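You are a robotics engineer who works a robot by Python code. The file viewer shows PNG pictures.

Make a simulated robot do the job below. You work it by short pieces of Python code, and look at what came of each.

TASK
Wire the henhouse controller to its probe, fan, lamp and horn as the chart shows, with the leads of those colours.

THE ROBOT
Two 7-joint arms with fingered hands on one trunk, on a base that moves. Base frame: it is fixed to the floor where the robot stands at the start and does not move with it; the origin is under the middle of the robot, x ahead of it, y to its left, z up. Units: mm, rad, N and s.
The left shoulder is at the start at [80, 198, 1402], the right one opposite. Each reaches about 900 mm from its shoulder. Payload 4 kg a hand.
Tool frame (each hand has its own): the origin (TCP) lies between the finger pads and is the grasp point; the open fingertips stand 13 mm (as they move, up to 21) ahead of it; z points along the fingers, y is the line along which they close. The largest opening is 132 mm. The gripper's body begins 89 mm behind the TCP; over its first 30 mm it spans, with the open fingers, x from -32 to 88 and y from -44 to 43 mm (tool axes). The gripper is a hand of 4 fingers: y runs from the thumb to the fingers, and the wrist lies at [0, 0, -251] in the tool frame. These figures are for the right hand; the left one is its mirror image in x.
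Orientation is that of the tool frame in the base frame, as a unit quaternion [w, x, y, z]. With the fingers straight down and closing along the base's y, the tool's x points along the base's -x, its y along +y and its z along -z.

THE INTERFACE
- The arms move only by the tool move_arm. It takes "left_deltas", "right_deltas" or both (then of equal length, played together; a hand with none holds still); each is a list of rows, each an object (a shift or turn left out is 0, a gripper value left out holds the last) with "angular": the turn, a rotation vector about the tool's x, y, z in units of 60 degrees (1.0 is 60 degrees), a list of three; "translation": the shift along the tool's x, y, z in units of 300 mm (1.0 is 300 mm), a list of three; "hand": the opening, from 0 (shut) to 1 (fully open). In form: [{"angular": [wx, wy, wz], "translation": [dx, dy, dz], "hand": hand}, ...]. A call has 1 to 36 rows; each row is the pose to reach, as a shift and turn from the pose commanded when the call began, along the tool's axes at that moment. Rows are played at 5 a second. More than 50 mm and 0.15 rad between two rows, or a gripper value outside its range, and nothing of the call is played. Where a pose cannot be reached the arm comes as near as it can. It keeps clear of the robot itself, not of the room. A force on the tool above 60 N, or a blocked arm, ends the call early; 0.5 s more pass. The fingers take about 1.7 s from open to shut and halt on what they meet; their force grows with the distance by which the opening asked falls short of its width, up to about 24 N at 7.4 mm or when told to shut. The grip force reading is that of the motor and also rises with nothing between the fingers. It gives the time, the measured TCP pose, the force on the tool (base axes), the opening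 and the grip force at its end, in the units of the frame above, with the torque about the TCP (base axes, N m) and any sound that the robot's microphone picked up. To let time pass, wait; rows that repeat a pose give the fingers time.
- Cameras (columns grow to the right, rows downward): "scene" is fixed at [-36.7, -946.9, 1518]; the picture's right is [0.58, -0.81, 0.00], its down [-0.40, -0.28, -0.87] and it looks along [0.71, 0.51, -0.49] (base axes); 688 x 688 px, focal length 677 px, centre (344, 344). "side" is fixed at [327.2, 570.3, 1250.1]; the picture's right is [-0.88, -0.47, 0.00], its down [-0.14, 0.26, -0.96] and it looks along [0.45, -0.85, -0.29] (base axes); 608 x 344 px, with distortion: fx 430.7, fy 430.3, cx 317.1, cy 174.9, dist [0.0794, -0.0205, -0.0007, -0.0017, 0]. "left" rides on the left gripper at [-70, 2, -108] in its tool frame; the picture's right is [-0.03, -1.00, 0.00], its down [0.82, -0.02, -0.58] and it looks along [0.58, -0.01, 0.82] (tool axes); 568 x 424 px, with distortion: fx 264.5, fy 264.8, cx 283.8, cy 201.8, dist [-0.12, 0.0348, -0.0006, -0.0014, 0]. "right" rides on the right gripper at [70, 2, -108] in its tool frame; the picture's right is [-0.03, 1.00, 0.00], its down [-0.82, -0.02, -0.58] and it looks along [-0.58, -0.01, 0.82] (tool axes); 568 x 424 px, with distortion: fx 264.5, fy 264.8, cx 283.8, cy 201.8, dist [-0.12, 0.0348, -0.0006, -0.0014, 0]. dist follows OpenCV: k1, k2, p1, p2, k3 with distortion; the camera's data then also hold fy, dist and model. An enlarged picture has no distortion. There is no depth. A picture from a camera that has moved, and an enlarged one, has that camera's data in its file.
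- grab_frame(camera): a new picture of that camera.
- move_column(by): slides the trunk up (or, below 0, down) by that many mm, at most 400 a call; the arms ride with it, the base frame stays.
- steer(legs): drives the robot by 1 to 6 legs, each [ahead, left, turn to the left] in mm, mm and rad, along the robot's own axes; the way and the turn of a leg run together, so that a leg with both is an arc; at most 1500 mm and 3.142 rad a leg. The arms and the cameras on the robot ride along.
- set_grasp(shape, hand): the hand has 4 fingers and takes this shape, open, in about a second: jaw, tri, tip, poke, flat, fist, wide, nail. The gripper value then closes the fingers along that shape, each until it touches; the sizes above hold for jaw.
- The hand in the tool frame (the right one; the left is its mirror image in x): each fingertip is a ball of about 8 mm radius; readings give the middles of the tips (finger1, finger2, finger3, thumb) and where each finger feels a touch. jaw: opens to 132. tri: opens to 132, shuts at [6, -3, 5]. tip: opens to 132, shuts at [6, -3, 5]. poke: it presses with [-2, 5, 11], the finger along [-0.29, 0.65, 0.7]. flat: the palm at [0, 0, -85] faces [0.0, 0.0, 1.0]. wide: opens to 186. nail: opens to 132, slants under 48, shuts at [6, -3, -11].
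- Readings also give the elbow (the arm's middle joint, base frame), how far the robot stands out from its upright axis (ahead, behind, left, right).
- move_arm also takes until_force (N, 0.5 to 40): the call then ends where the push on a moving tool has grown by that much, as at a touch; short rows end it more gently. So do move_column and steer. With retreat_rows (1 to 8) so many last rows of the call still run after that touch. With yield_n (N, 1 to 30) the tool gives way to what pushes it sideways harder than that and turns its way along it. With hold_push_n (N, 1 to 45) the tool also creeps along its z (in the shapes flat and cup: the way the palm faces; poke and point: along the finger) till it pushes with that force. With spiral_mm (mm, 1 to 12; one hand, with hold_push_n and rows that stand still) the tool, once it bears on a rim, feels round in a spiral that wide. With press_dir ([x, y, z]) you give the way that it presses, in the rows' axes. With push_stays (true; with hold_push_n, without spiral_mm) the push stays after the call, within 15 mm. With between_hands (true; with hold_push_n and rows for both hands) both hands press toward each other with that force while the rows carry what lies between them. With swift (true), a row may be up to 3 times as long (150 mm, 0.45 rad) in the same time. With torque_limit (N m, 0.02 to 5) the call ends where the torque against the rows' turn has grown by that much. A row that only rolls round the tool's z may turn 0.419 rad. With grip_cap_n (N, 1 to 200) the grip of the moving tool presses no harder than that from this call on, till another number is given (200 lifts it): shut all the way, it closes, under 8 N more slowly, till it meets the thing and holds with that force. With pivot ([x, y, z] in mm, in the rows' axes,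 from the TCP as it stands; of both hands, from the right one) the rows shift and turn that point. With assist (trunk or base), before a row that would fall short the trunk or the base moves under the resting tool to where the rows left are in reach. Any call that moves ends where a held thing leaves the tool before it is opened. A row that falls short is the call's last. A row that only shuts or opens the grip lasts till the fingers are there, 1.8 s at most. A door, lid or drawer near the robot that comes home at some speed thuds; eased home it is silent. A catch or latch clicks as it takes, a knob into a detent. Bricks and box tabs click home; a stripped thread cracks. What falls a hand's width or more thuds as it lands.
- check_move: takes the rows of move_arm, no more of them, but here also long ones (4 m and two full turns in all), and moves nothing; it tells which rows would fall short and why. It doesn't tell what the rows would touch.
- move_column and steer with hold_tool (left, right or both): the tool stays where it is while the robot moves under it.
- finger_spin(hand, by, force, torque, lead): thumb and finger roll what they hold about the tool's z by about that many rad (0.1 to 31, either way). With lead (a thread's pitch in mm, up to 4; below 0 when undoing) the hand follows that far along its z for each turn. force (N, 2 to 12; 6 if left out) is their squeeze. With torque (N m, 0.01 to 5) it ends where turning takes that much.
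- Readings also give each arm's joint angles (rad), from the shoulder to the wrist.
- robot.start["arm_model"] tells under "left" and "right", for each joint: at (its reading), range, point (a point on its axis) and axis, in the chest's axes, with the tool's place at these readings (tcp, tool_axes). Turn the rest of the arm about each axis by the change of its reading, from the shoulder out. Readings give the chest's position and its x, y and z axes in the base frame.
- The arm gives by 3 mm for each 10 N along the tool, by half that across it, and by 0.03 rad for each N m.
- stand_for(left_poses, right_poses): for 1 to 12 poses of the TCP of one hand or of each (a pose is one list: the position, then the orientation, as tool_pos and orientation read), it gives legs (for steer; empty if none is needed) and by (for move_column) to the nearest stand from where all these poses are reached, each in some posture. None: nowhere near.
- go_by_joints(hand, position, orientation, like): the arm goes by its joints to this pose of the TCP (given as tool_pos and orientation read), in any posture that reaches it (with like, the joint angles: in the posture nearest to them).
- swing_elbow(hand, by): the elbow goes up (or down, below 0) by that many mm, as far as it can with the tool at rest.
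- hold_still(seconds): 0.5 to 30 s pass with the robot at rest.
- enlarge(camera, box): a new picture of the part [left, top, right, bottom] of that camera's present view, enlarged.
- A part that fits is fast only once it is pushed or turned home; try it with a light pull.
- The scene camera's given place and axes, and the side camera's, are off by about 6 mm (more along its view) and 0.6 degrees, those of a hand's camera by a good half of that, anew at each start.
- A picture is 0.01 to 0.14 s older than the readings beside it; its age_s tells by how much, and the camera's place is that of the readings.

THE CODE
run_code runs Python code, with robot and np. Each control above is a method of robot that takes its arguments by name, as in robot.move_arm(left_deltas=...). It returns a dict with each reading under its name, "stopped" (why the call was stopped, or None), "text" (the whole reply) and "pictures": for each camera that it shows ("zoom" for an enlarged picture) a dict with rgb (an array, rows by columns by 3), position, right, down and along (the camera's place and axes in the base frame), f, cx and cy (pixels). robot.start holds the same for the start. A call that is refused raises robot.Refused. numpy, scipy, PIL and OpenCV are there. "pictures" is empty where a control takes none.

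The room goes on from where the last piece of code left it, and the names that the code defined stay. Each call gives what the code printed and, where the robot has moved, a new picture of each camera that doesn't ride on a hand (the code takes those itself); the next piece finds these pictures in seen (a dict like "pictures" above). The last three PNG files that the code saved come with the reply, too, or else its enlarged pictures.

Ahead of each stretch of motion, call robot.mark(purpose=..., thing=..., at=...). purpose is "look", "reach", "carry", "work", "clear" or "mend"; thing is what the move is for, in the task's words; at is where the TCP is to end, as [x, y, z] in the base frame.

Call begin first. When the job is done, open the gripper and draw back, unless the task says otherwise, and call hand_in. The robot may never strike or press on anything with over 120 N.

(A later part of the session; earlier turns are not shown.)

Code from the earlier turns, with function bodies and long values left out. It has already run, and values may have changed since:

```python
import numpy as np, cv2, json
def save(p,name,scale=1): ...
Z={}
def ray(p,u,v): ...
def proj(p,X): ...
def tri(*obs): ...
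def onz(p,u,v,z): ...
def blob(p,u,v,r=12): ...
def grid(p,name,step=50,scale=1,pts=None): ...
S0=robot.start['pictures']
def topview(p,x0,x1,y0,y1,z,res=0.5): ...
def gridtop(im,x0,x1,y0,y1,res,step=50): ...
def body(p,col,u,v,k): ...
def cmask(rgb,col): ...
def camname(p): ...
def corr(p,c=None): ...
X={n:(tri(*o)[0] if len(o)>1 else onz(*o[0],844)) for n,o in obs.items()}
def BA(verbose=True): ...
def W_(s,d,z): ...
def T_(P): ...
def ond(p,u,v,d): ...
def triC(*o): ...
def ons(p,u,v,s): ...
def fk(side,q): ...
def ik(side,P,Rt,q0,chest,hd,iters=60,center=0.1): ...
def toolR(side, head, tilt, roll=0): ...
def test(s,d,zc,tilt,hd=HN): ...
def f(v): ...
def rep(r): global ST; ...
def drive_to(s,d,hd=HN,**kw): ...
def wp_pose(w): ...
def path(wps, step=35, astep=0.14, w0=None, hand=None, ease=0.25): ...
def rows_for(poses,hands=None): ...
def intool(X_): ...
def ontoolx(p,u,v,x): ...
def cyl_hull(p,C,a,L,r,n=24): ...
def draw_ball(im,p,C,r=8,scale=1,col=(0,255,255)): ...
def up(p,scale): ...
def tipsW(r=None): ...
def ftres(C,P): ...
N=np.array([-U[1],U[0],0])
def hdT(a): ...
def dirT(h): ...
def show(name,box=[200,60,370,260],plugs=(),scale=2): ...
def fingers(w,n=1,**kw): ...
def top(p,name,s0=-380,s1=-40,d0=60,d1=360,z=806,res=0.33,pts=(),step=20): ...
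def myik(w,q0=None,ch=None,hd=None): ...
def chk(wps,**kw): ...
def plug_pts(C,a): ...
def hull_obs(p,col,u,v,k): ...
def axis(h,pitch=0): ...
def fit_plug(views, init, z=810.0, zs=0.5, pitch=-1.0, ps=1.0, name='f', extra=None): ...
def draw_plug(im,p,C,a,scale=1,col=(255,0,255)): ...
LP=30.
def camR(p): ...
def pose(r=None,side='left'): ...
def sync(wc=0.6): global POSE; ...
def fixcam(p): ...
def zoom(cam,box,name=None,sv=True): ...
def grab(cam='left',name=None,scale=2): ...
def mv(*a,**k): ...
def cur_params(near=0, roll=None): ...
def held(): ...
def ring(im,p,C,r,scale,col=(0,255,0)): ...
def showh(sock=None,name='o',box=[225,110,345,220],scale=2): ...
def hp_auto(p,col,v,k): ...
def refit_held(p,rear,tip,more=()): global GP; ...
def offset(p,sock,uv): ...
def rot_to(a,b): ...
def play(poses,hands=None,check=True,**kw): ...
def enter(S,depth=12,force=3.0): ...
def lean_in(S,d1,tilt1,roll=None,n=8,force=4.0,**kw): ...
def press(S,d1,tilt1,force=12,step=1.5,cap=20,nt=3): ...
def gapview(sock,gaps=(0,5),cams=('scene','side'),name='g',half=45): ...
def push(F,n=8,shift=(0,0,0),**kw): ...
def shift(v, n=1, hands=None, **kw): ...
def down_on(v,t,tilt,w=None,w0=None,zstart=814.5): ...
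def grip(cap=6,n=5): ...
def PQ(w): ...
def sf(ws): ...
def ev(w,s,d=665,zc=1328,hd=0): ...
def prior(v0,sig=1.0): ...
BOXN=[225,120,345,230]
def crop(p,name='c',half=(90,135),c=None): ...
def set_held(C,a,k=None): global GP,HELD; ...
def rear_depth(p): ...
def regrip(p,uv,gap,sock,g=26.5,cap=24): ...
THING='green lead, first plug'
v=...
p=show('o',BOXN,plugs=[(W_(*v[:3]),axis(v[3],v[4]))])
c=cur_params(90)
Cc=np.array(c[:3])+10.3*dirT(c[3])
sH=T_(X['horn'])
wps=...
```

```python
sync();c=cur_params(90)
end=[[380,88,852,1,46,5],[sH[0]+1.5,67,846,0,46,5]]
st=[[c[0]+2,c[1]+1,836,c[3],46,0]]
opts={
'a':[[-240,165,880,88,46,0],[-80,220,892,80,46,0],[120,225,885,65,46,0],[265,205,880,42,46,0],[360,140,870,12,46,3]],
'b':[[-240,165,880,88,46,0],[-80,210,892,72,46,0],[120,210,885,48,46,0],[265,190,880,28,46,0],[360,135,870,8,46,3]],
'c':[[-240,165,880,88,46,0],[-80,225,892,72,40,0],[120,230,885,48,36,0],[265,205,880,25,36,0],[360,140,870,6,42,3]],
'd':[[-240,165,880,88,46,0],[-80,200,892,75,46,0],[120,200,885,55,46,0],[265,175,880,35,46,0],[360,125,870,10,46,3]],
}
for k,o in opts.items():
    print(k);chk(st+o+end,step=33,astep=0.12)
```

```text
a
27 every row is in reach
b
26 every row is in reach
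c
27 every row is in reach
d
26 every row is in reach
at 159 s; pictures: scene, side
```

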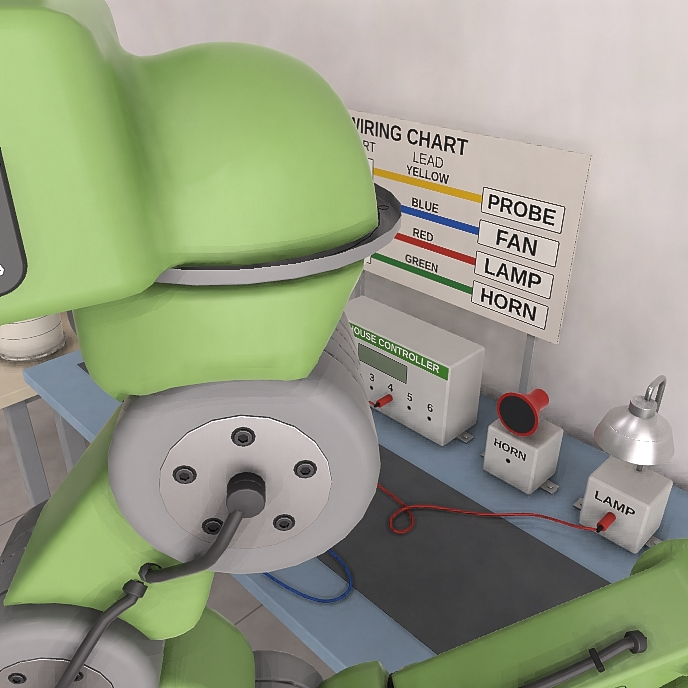

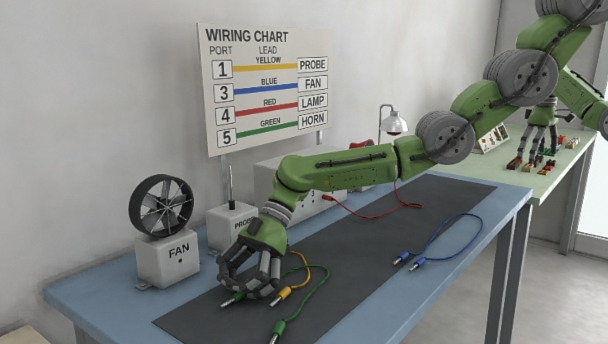

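```python
robot.mark(purpose='carry',thing='green plug to the horn',at=wp_pose(end[-1])[0].tolist())
mv(st+opts['a']+end,step=33,astep=0.12)
sync()
p=showh('horn','o',BOXN);crop(p)
top(grab('side'),'t',-380,600,0,420,res=0.8,step=40);
```

```text
t 165.0 stop: None | tcp [ 747.6 -669.9  854.6] T [385.08  44.65 854.6 ] | F(s,in,z) [ 0.12 -0.69  0.7 ] w 4.8 gf 3.1 q [-0.386, -0.113, 0.38, 1.473, 2.222, 1.328, 1.862]
   > left_touch: [[-19.0, 5.7, -10.0], -, -, [-18.7, -7.1, -9.2]]
   > left joints allow a turn about the tool's z of: [5.061, -1.047]
   pinch [384.7   65.01 848.2    0.52  46.34   5.07] rows 27
at 165 s; pictures: scene, side, o.png, c.png, t.png
```

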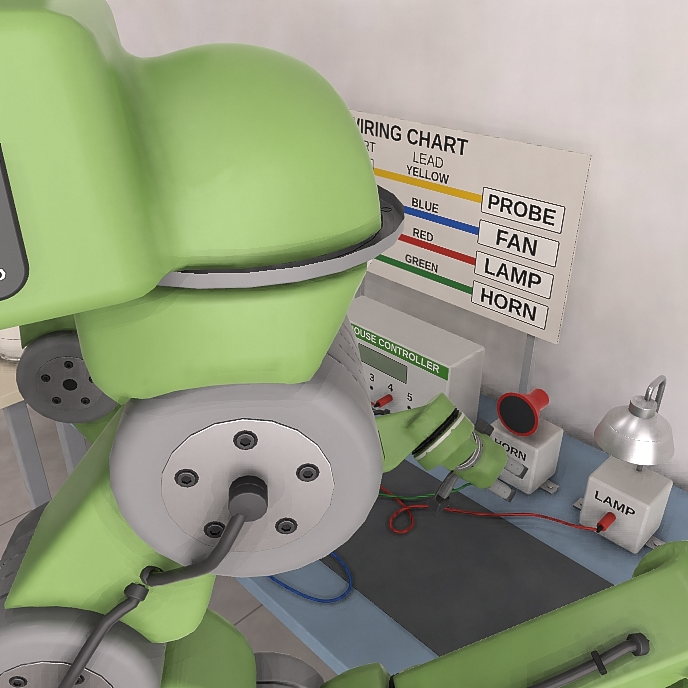

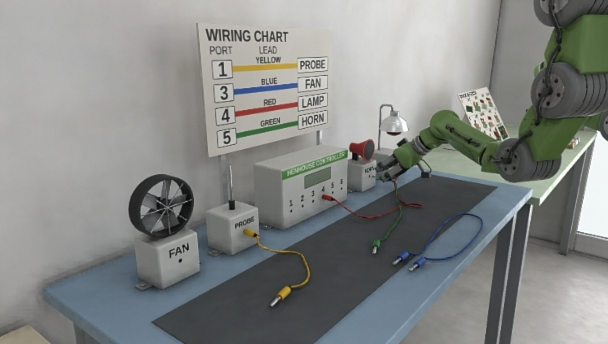

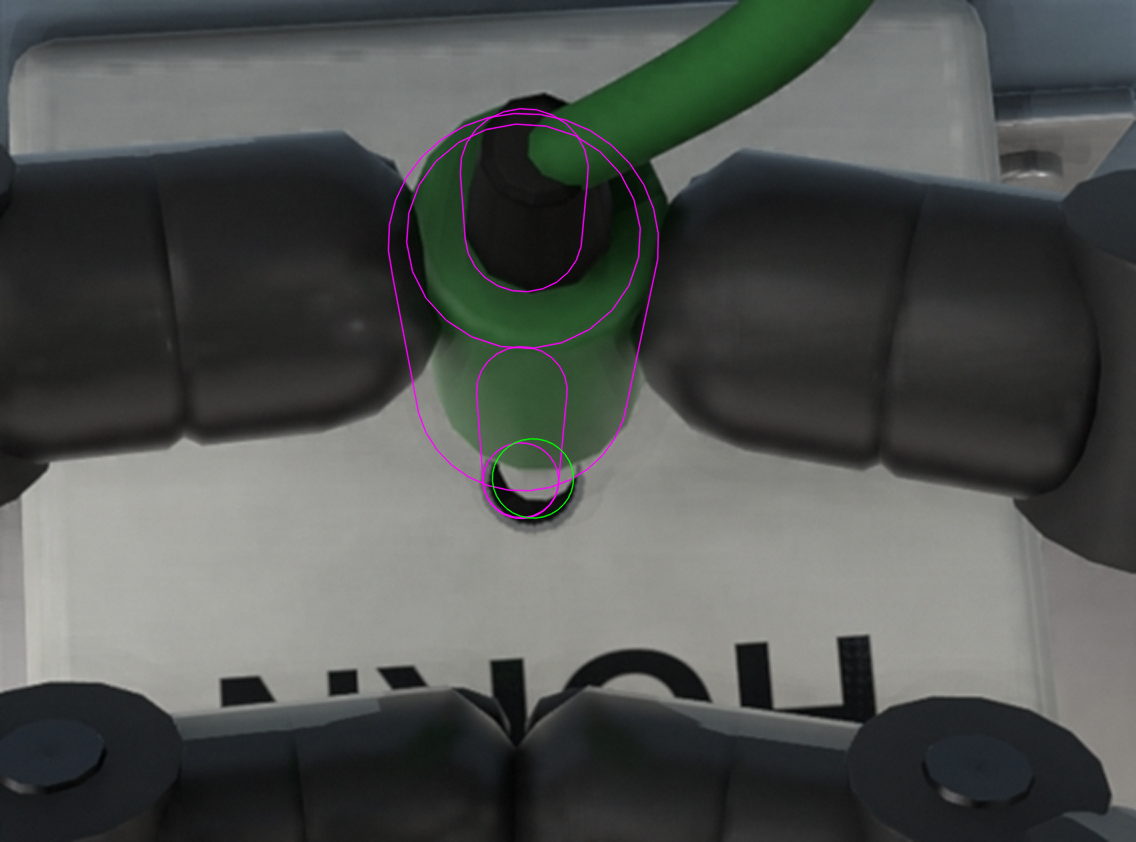

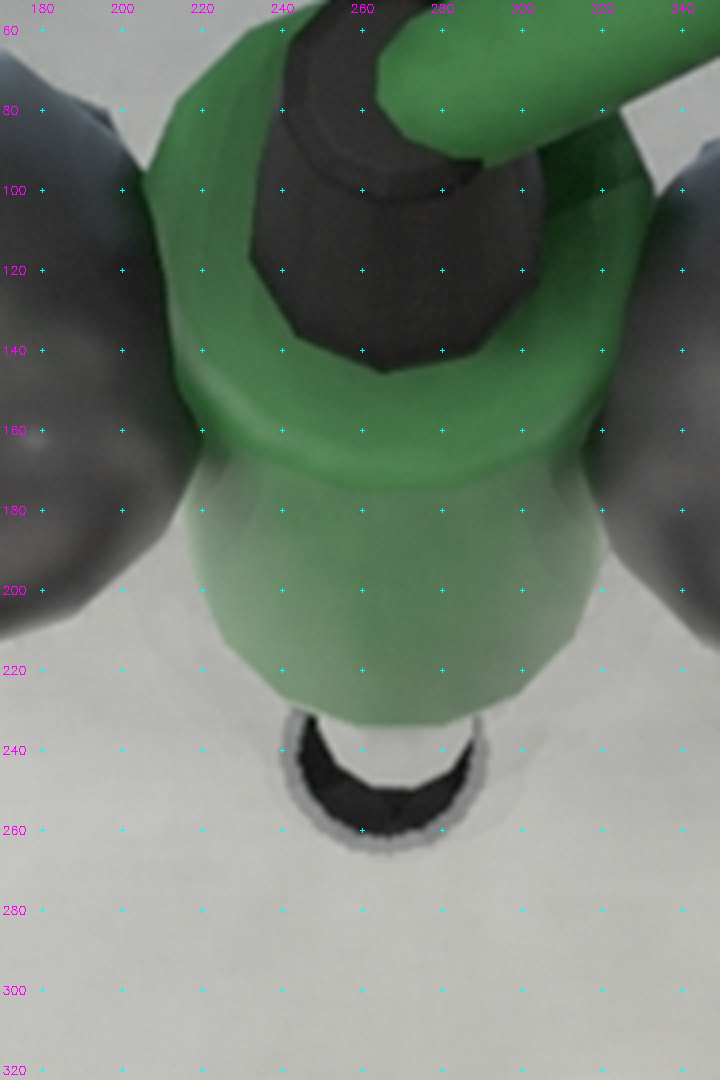

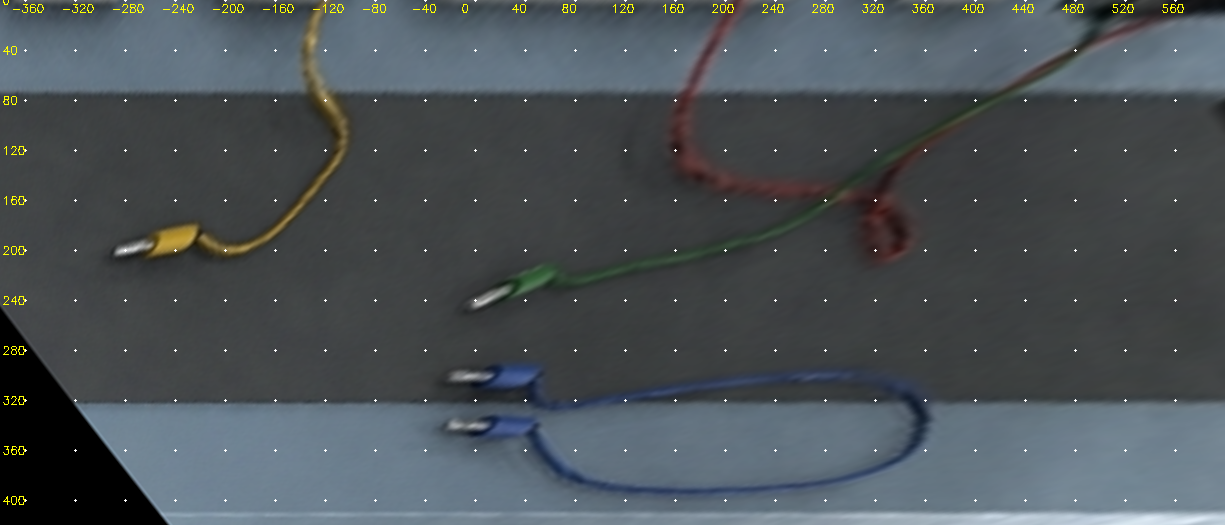

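```python
p=Z['o']
refit_held(p,np.array([269.5,112.3]),np.array([268.3,231.]))
S=offset(p,'horn',(265.5,240));SK=S
a=zoom('scene',[460,360,576,476],'ha');b=zoom('side',[320,125,422,183],'hb')
for q in (a,b): print(q['rgb'].shape)
```

```text
refit [ 0.17  1.   -0.7   1.02 -0.74]
held [-19.16  -0.86  -9.87] [ 0.68 -0.01  0.73] g 25.3 lean 47.1
socket seen [382.31  -0.   845.67] map [382.21  -0.12 845.42] tip [382.12  10.12 847.11] plug heading,pitch 1.0 -0.7
(688, 688, 3)
(346, 608, 3)
at 165 s; pictures: ha.png, hb.png
```

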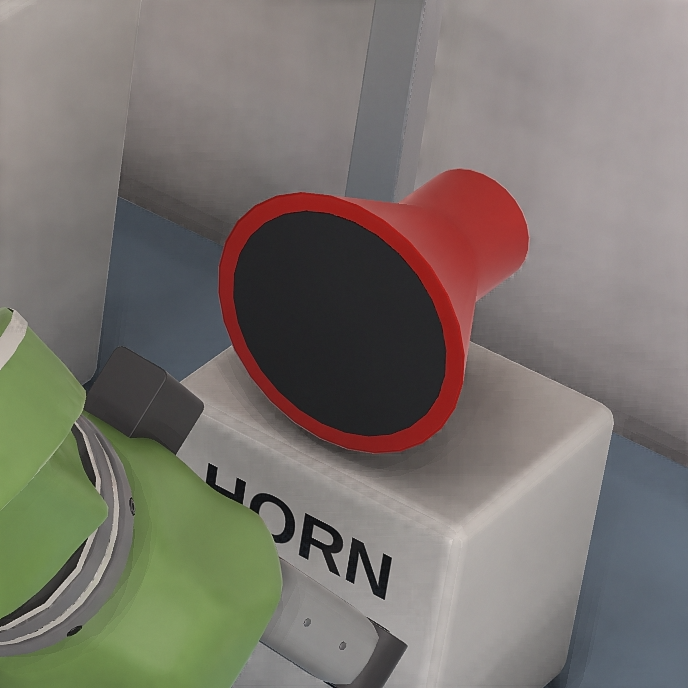

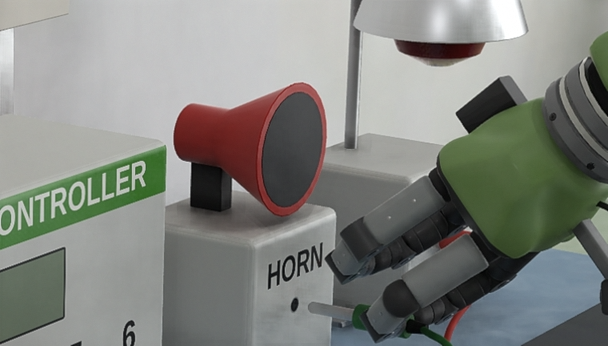

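```python
robot.mark(purpose='work',thing='green plug into the horn',at=wp_pose([S[0],25,S[2],0,71,10])[0].tolist())
r=enter(S,depth=11)
sync();c=cur_params(0);print(c);p=showh('horn','o0',BOXN)
depth=HELD['g']+LP-c[1];print('depth',depth)
if depth>7:
    r=lean_in([S[0],0,S[2]],c[1],71,roll=10,n=7,force=6)
    sync();print(cur_params(0));p=show('o',BOXN)
    gapview('horn',gaps=(0,20),cams=('side',))
```

```text
t 167.1 stop: None | tcp [ 768.4 -672.4  852.5] T [384.03  23.72 852.5 ] | F(s,in,z) [ 0.64 -2.53  0.  ] w 4.9 gf 4.8 q [-0.347, -0.065, 0.36, 1.424, 2.267, 1.257, 1.847]
   > left_touch: [[-19.0, 6.4, -9.8], -, -, [-19.2, -7.6, -9.7]]
   > left joints allow a turn about the tool's z of: [5.061, -1.047]
   pinch [382.31  43.99 845.3   -0.62  47.06   5.02] torque [0.06, 0.07, 0.01] tips [[-18.6, 11.7, -10.7], [18.2, 6.3, -10.8], [17.9, -6.2, -11.0], [-17.9, -12.9, -11.5]]
[381.96  44.65 845.74  -0.68  47.1    5.01]
depth 10.64121390997925
t 169.0 stop: None | tcp [ 763.3 -673.8  859.9] T [386.27  28.51 859.9 ] | F(s,in,z) [ 0.02 -0.1   0.1 ] w 5.0 gf 3.6 q [-0.447, -0.096, 0.169, 1.422, 1.742, 0.869, 2.485]
   > left_touch: [[-21.7, 6.6, -11.6], -, -, [-18.4, -7.1, -10.3]]
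   > left joints allow a turn about the tool's z of: [6.109, -0.524]
   pinch [382.73  44.01 845.31  -0.56  71.17   9.77] torque [0.0, 0.04, 0.01] tips [[-18.6, 11.7, -10.7], [17.4, 7.8, -10.9], [17.9, -6.2, -11.0], [-17.9, -12.9, -11.5]]
[382.62  43.19 845.22  -0.56  71.12   9.69]
at 169 s; pictures: scene, side, o0.png, o.png, g.png
```

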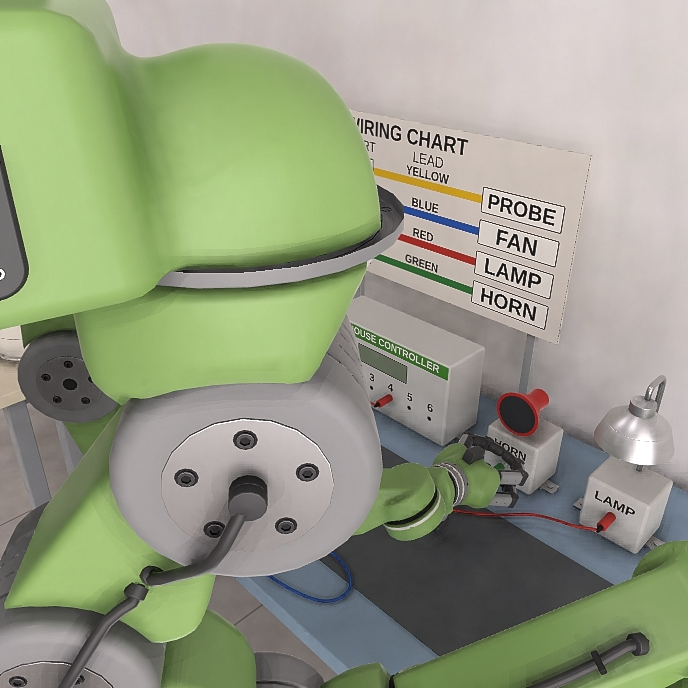

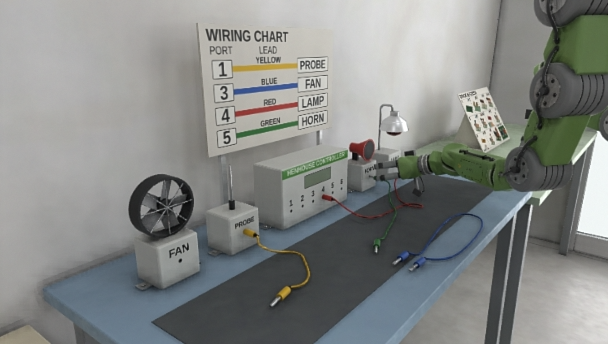

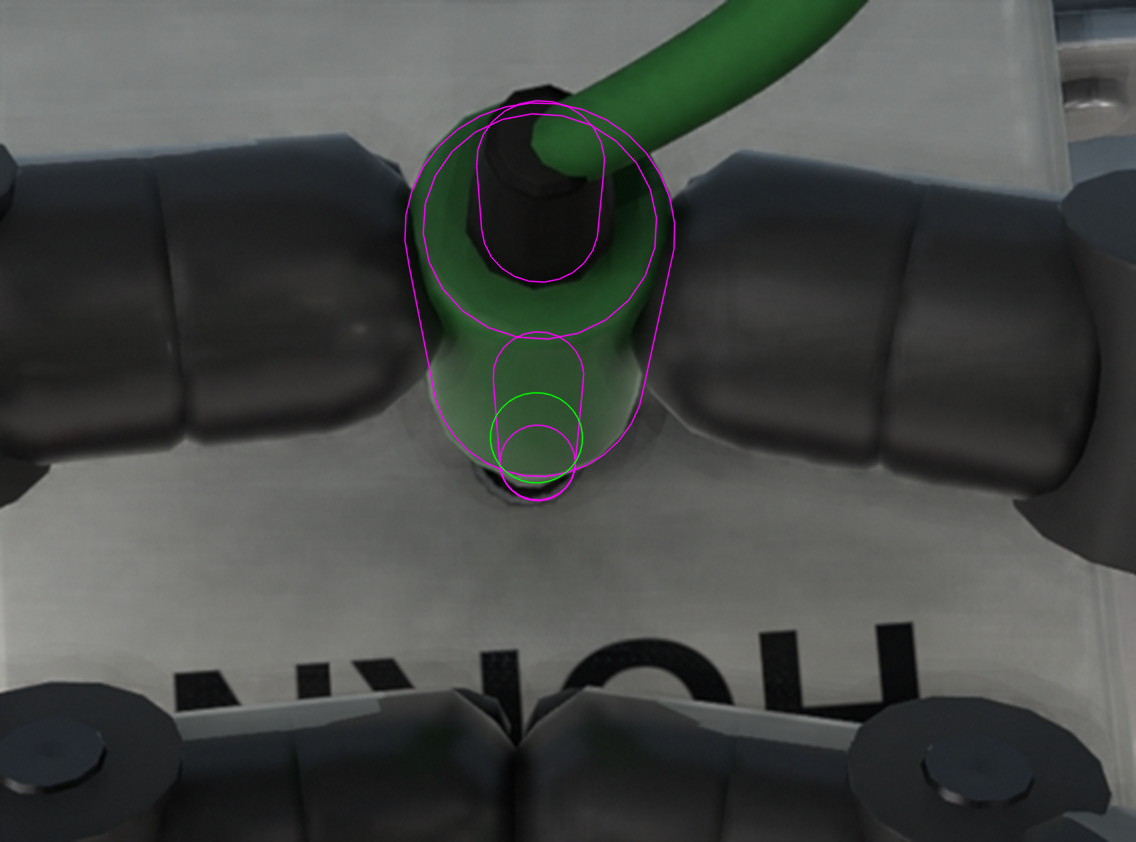

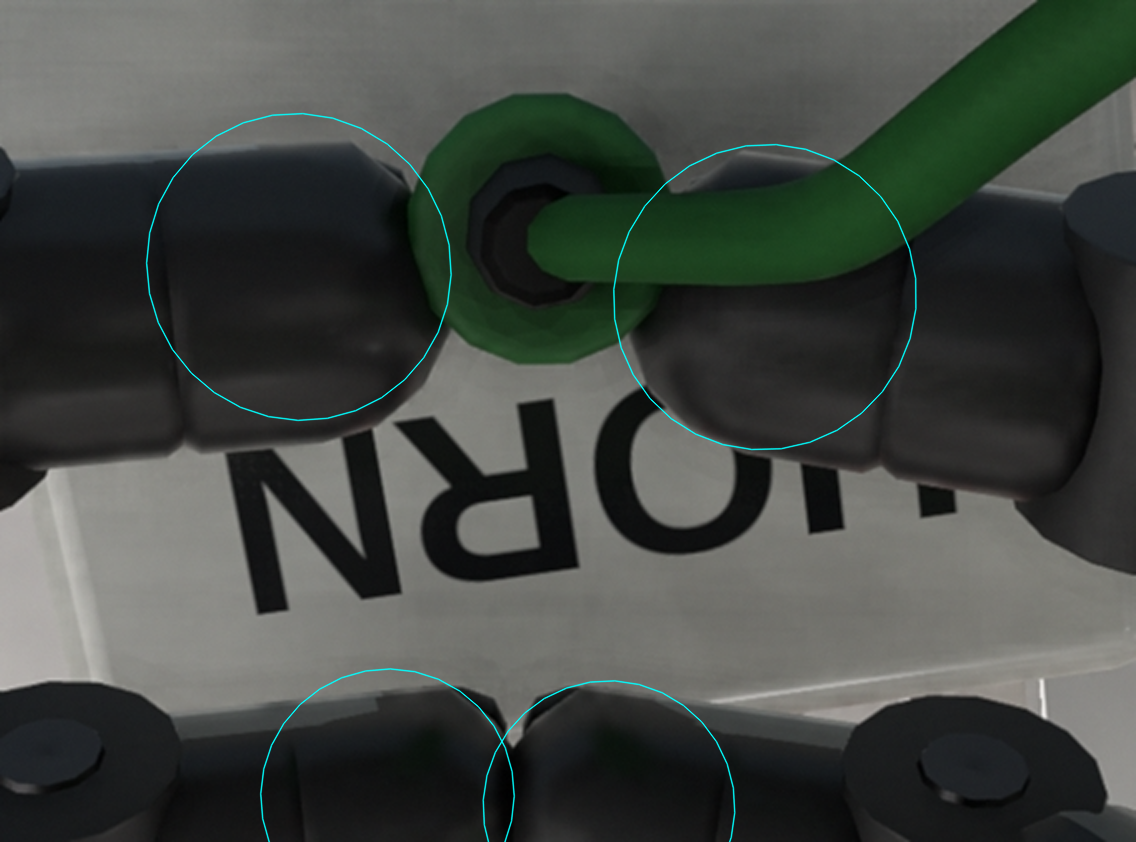

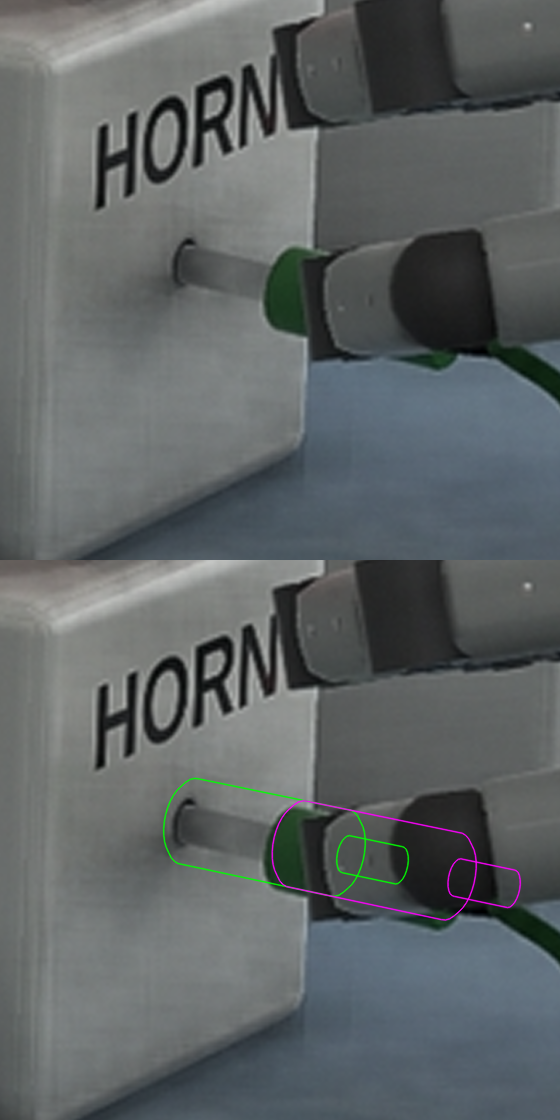

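```python
shift((0,0,-1.5),2)
fingers(0,n=3,grip_cap_n=24)
sync();print(cur_params(0));p=show('o',BOXN)
```

```text
t 169.9 stop: None | tcp [ 763.5 -674.6  858.6] T [387.02  28.18 858.6 ] | F(s,in,z) [ 0.35 -0.85  1.6 ] w 4.9 gf 3.5 q [-0.445, -0.094, 0.168, 1.419, 1.74, 0.867, 2.487]
   > left_touch: [[-20.3, 6.5, -9.8], -, -, [-18.9, -6.8, -10.4]]
   > left joints allow a turn about the tool's z of: [6.109, -0.524]
   pinch [383.49  43.68 844.01  -0.56  71.17   9.77] torque [0.0, 0.08, 0.0] tips [[-18.6, 11.7, -10.7], [18.1, 6.4, -11.5], [17.9, -6.2, -11.0], [-17.9, -12.9, -11.5]]
t 170.9 stop: None | tcp [ 763.4 -674.6  858.6] T [387.04  28.28 858.6 ] | F(s,in,z) [-0.39 -1.28  1.1 ] w 3.2 gf 11.0 q [-0.445, -0.094, 0.168, 1.419, 1.742, 0.867, 2.485]
   > left_touch: [[-19.5, 5.8, -7.6], -, -, [-20.1, -6.5, -8.0]]
   > left joints allow a turn about the tool's z of: [6.109, -0.524]
   tips [[-18.6, 11.7, -10.7], [18.1, 6.4, -11.5], [17.8, -4.5, -11.0], [-19.3, -13.1, -10.9]]
[382.83  43.23 844.33  -0.54  71.04   9.76]
at 171 s; pictures: scene, side, o.png
```

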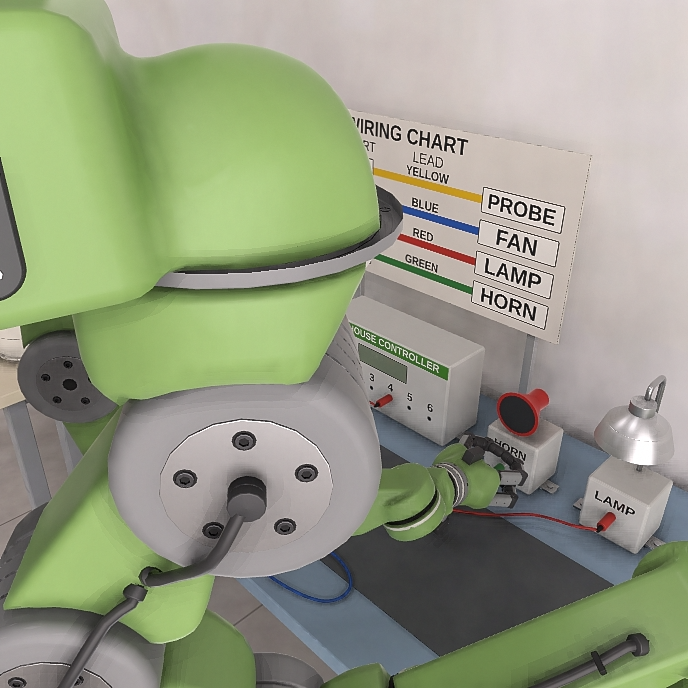

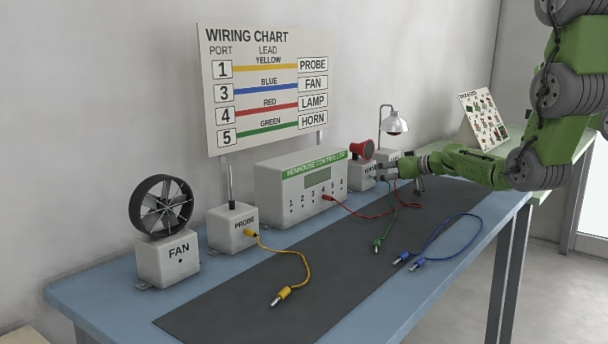

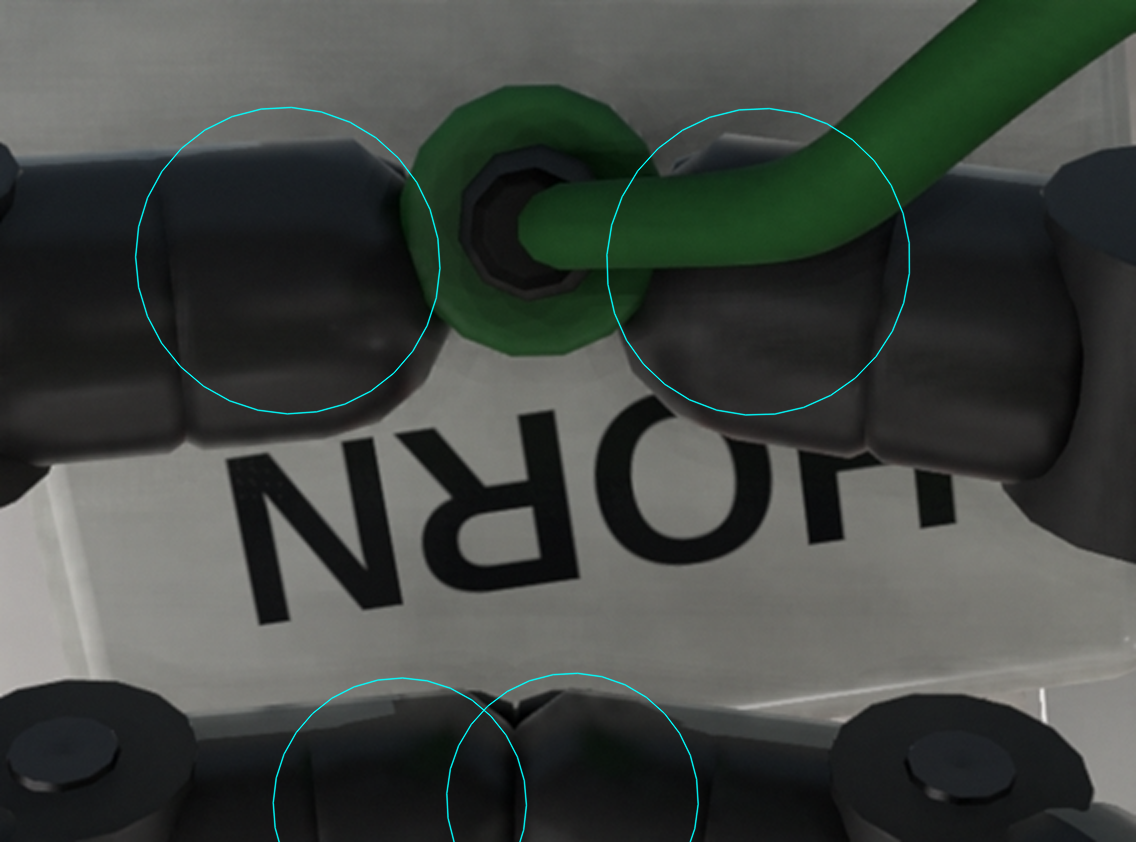

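```python
r=push(20,16,shift=(0,0,2.0))
print(r.get('heard'))
sync();print(cur_params(0));p=show('o',BOXN)
gapview('horn',gaps=(0,5),cams=('side',))
```

```text
t 174.4 stop: None | tcp [ 781.3 -676.7  860.7] T [386.09  10.28 860.7 ] | F(s,in,z) [  0.21 -13.66   3.3 ] w 4.0 gf 23.4 q [-0.408, -0.045, 0.169, 1.374, 1.784, 0.836, 2.456]
   > left_touch: [[-21.5, 6.0, -6.5], -, -, [-20.5, -6.5, -6.0]]
   > left joints allow a turn about the tool's z of: [6.109, -0.524]
   pinch [382.53  25.95 846.3   -0.65  70.49   9.87] torque [0.05, 0.35, 0.03] tips [[-18.3, 11.1, -11.7], [18.2, 5.4, -12.1], [18.7, -5.0, -12.0], [-19.2, -11.6, -12.0]]
None
[382.15  25.99 847.06  -0.66  70.56   9.92]
at 174 s; pictures: scene, side, o.png, g.png
```

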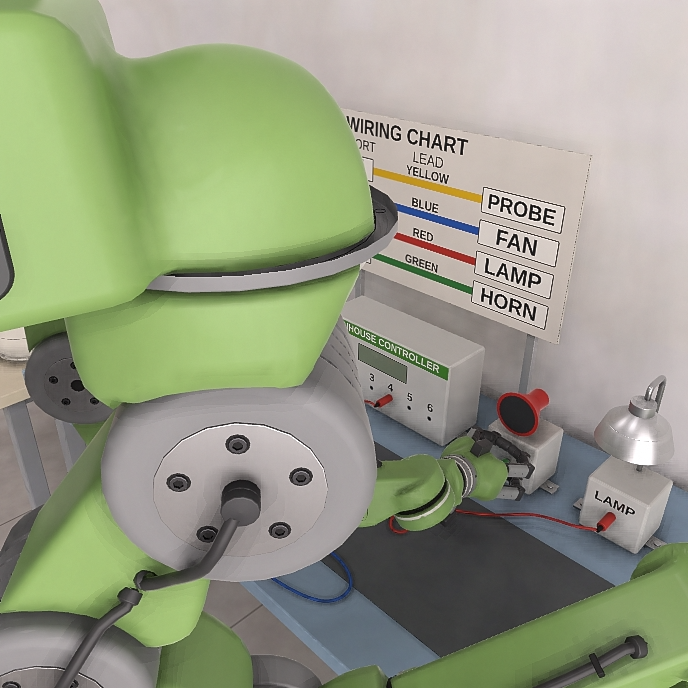

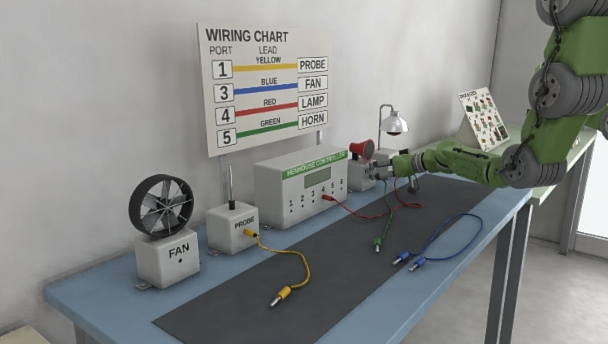

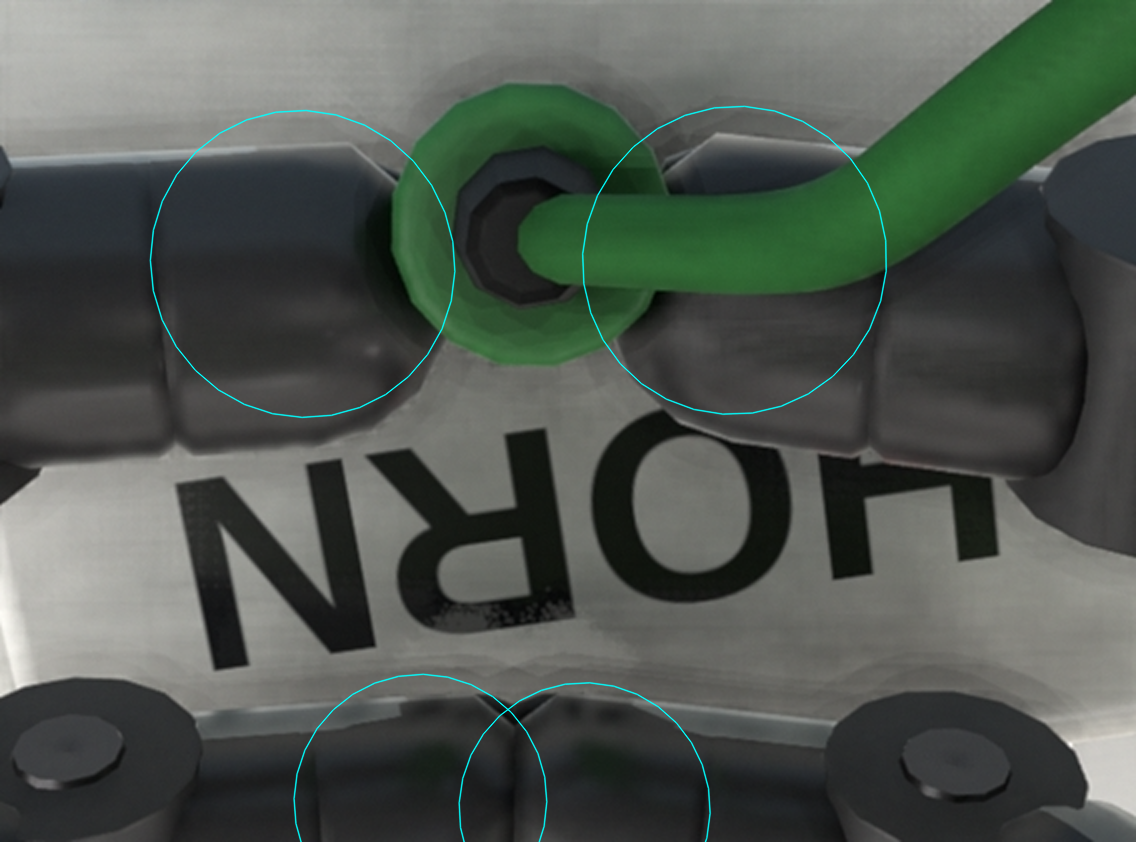

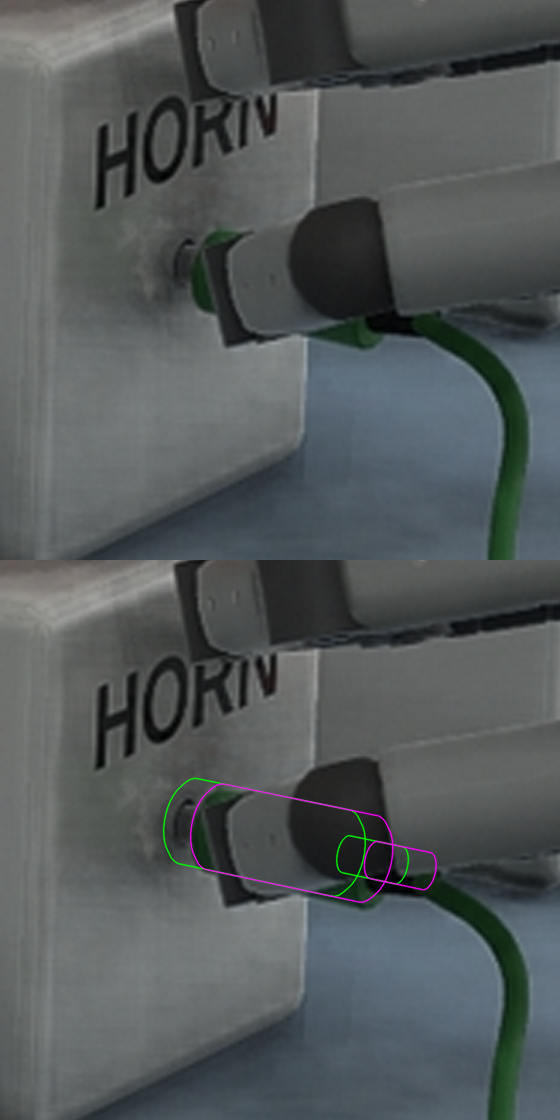

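```python
r=push(22,7,shift=(0,0,1.0))
print(r.get('heard'))
sync();print(cur_params(0));p=show('o',BOXN)
gapview('horn',gaps=(0,5),cams=('side',))
```

```text
t 176.3 stop: None | tcp [ 787.  -677.   860.8] T [385.42   4.61 860.8 ] | F(s,in,z) [ -0.17 -20.32   2.5 ] w 4.4 gf 24.0 q [-0.398, -0.024, 0.168, 1.353, 1.792, 0.824, 2.452]
   > left_touch: [[-20.9, 5.8, -6.1], -, -, [-21.1, -7.5, -5.6]]
   > left joints allow a turn about the tool's z of: [6.109, -0.524]
   > heard: snap
   pinch [381.86  20.28 846.4   -0.65  70.49   9.87] torque [0.03, 0.28, 0.07] tips [[-18.3, 11.1, -11.7], [18.2, 5.4, -12.1], [18.7, -5.0, -12.0], [-19.2, -11.6, -12.0]]
snap
[381.91  20.11 847.1   -0.61  70.56   9.94]
at 176 s; pictures: scene, side, o.png, g.png
```

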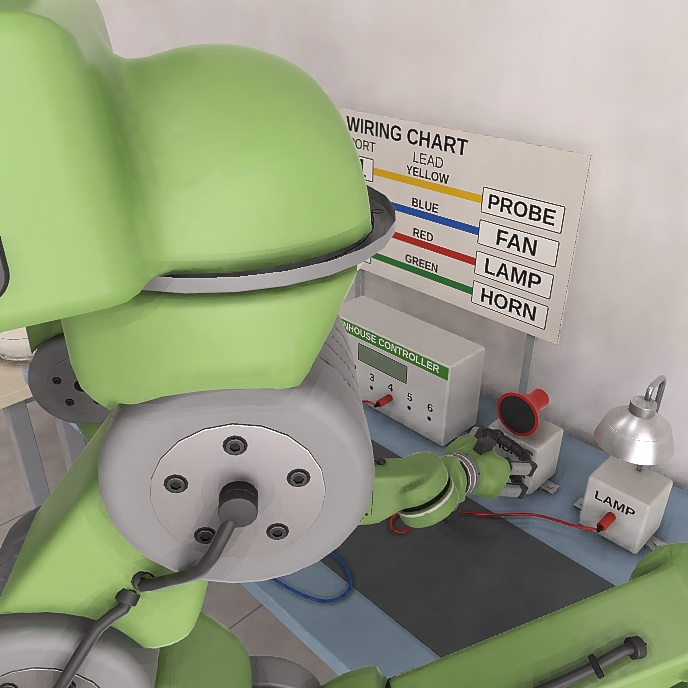

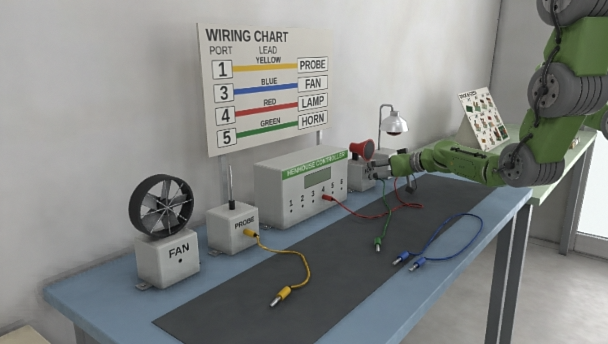

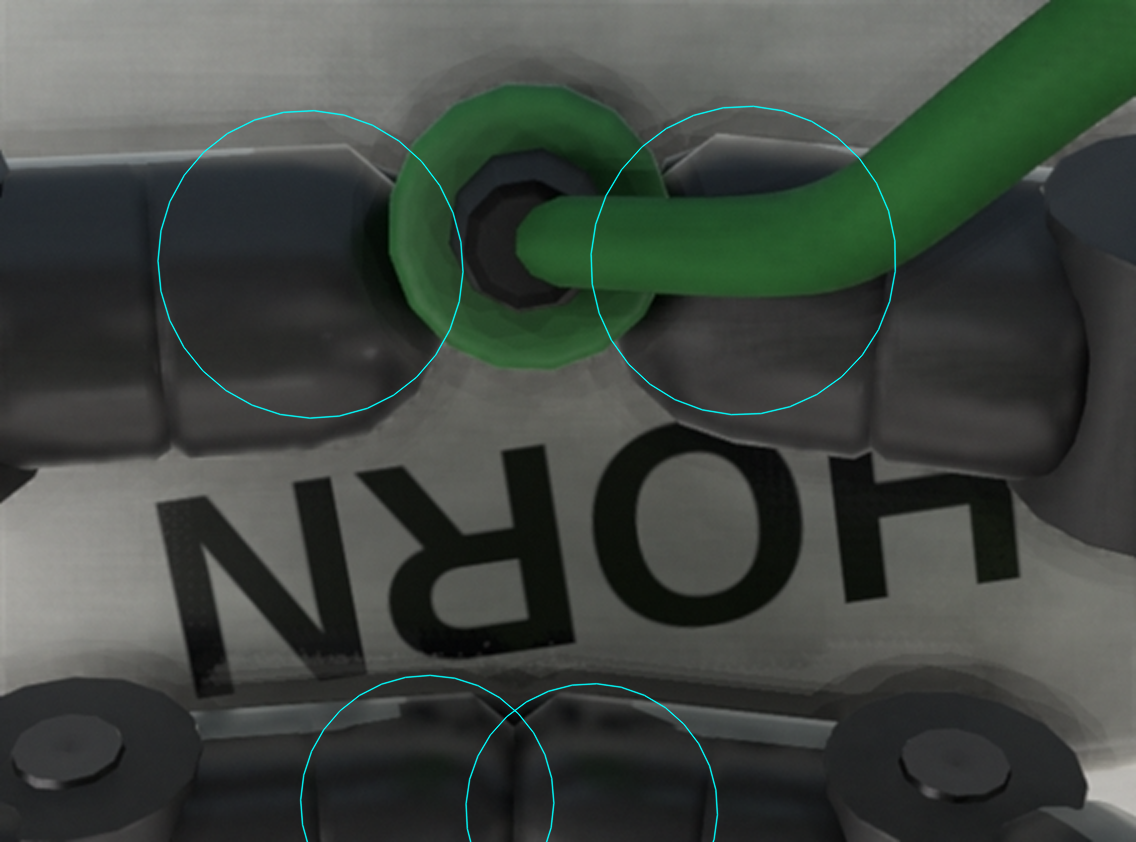

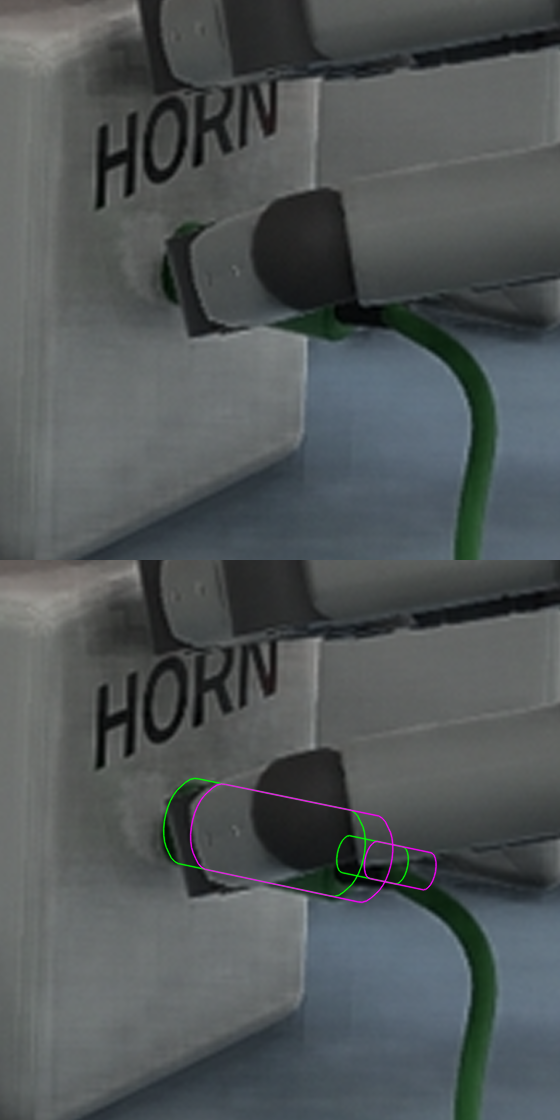

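```python
P,Rm=pose()
robot.mark(purpose='work',thing='green plug in the horn',at=(P-N*2).tolist())
r=shift((0,16,-1.0),4)
gapview('horn',gaps=(0,5),cams=('side',))
q=corr(S0['side']);c=proj(q,W_(45,228,810));print(c)
p=zoom('side',[c[0]-51,c[1]-29,c[0]+51,c[1]+29],'g2s',False)
save(p,'g2s.png',2)
top(grab('side'),'t',-100,600,0,420,res=0.6,step=40);
```

```text
t 177.5 stop: None | tcp [ 784.6 -676.8  862.2] T [385.63   7.01 862.2 ] | F(s,in,z) [0.16 5.   2.4 ] w 1.1 gf 24.4 q [-0.41, -0.047, 0.166, 1.375, 1.761, 0.829, 2.48]
   > left_touch: [[-20.1, 6.6, -5.4], -, -, [-20.2, -7.3, -4.6]]
   > left joints allow a turn about the tool's z of: [6.109, -0.524]
   pinch [382.09  22.51 847.62  -0.49  71.17   9.86] torque [-0.03, -0.01, 0.01] tips [[-18.1, 12.3, -9.5], [18.2, 5.4, -12.1], [18.7, -5.0, -12.0], [-18.0, -12.1, -10.6]]
[378.26 241.79]
at 178 s; pictures: scene, side, g.png, g2s.png, t.png
```

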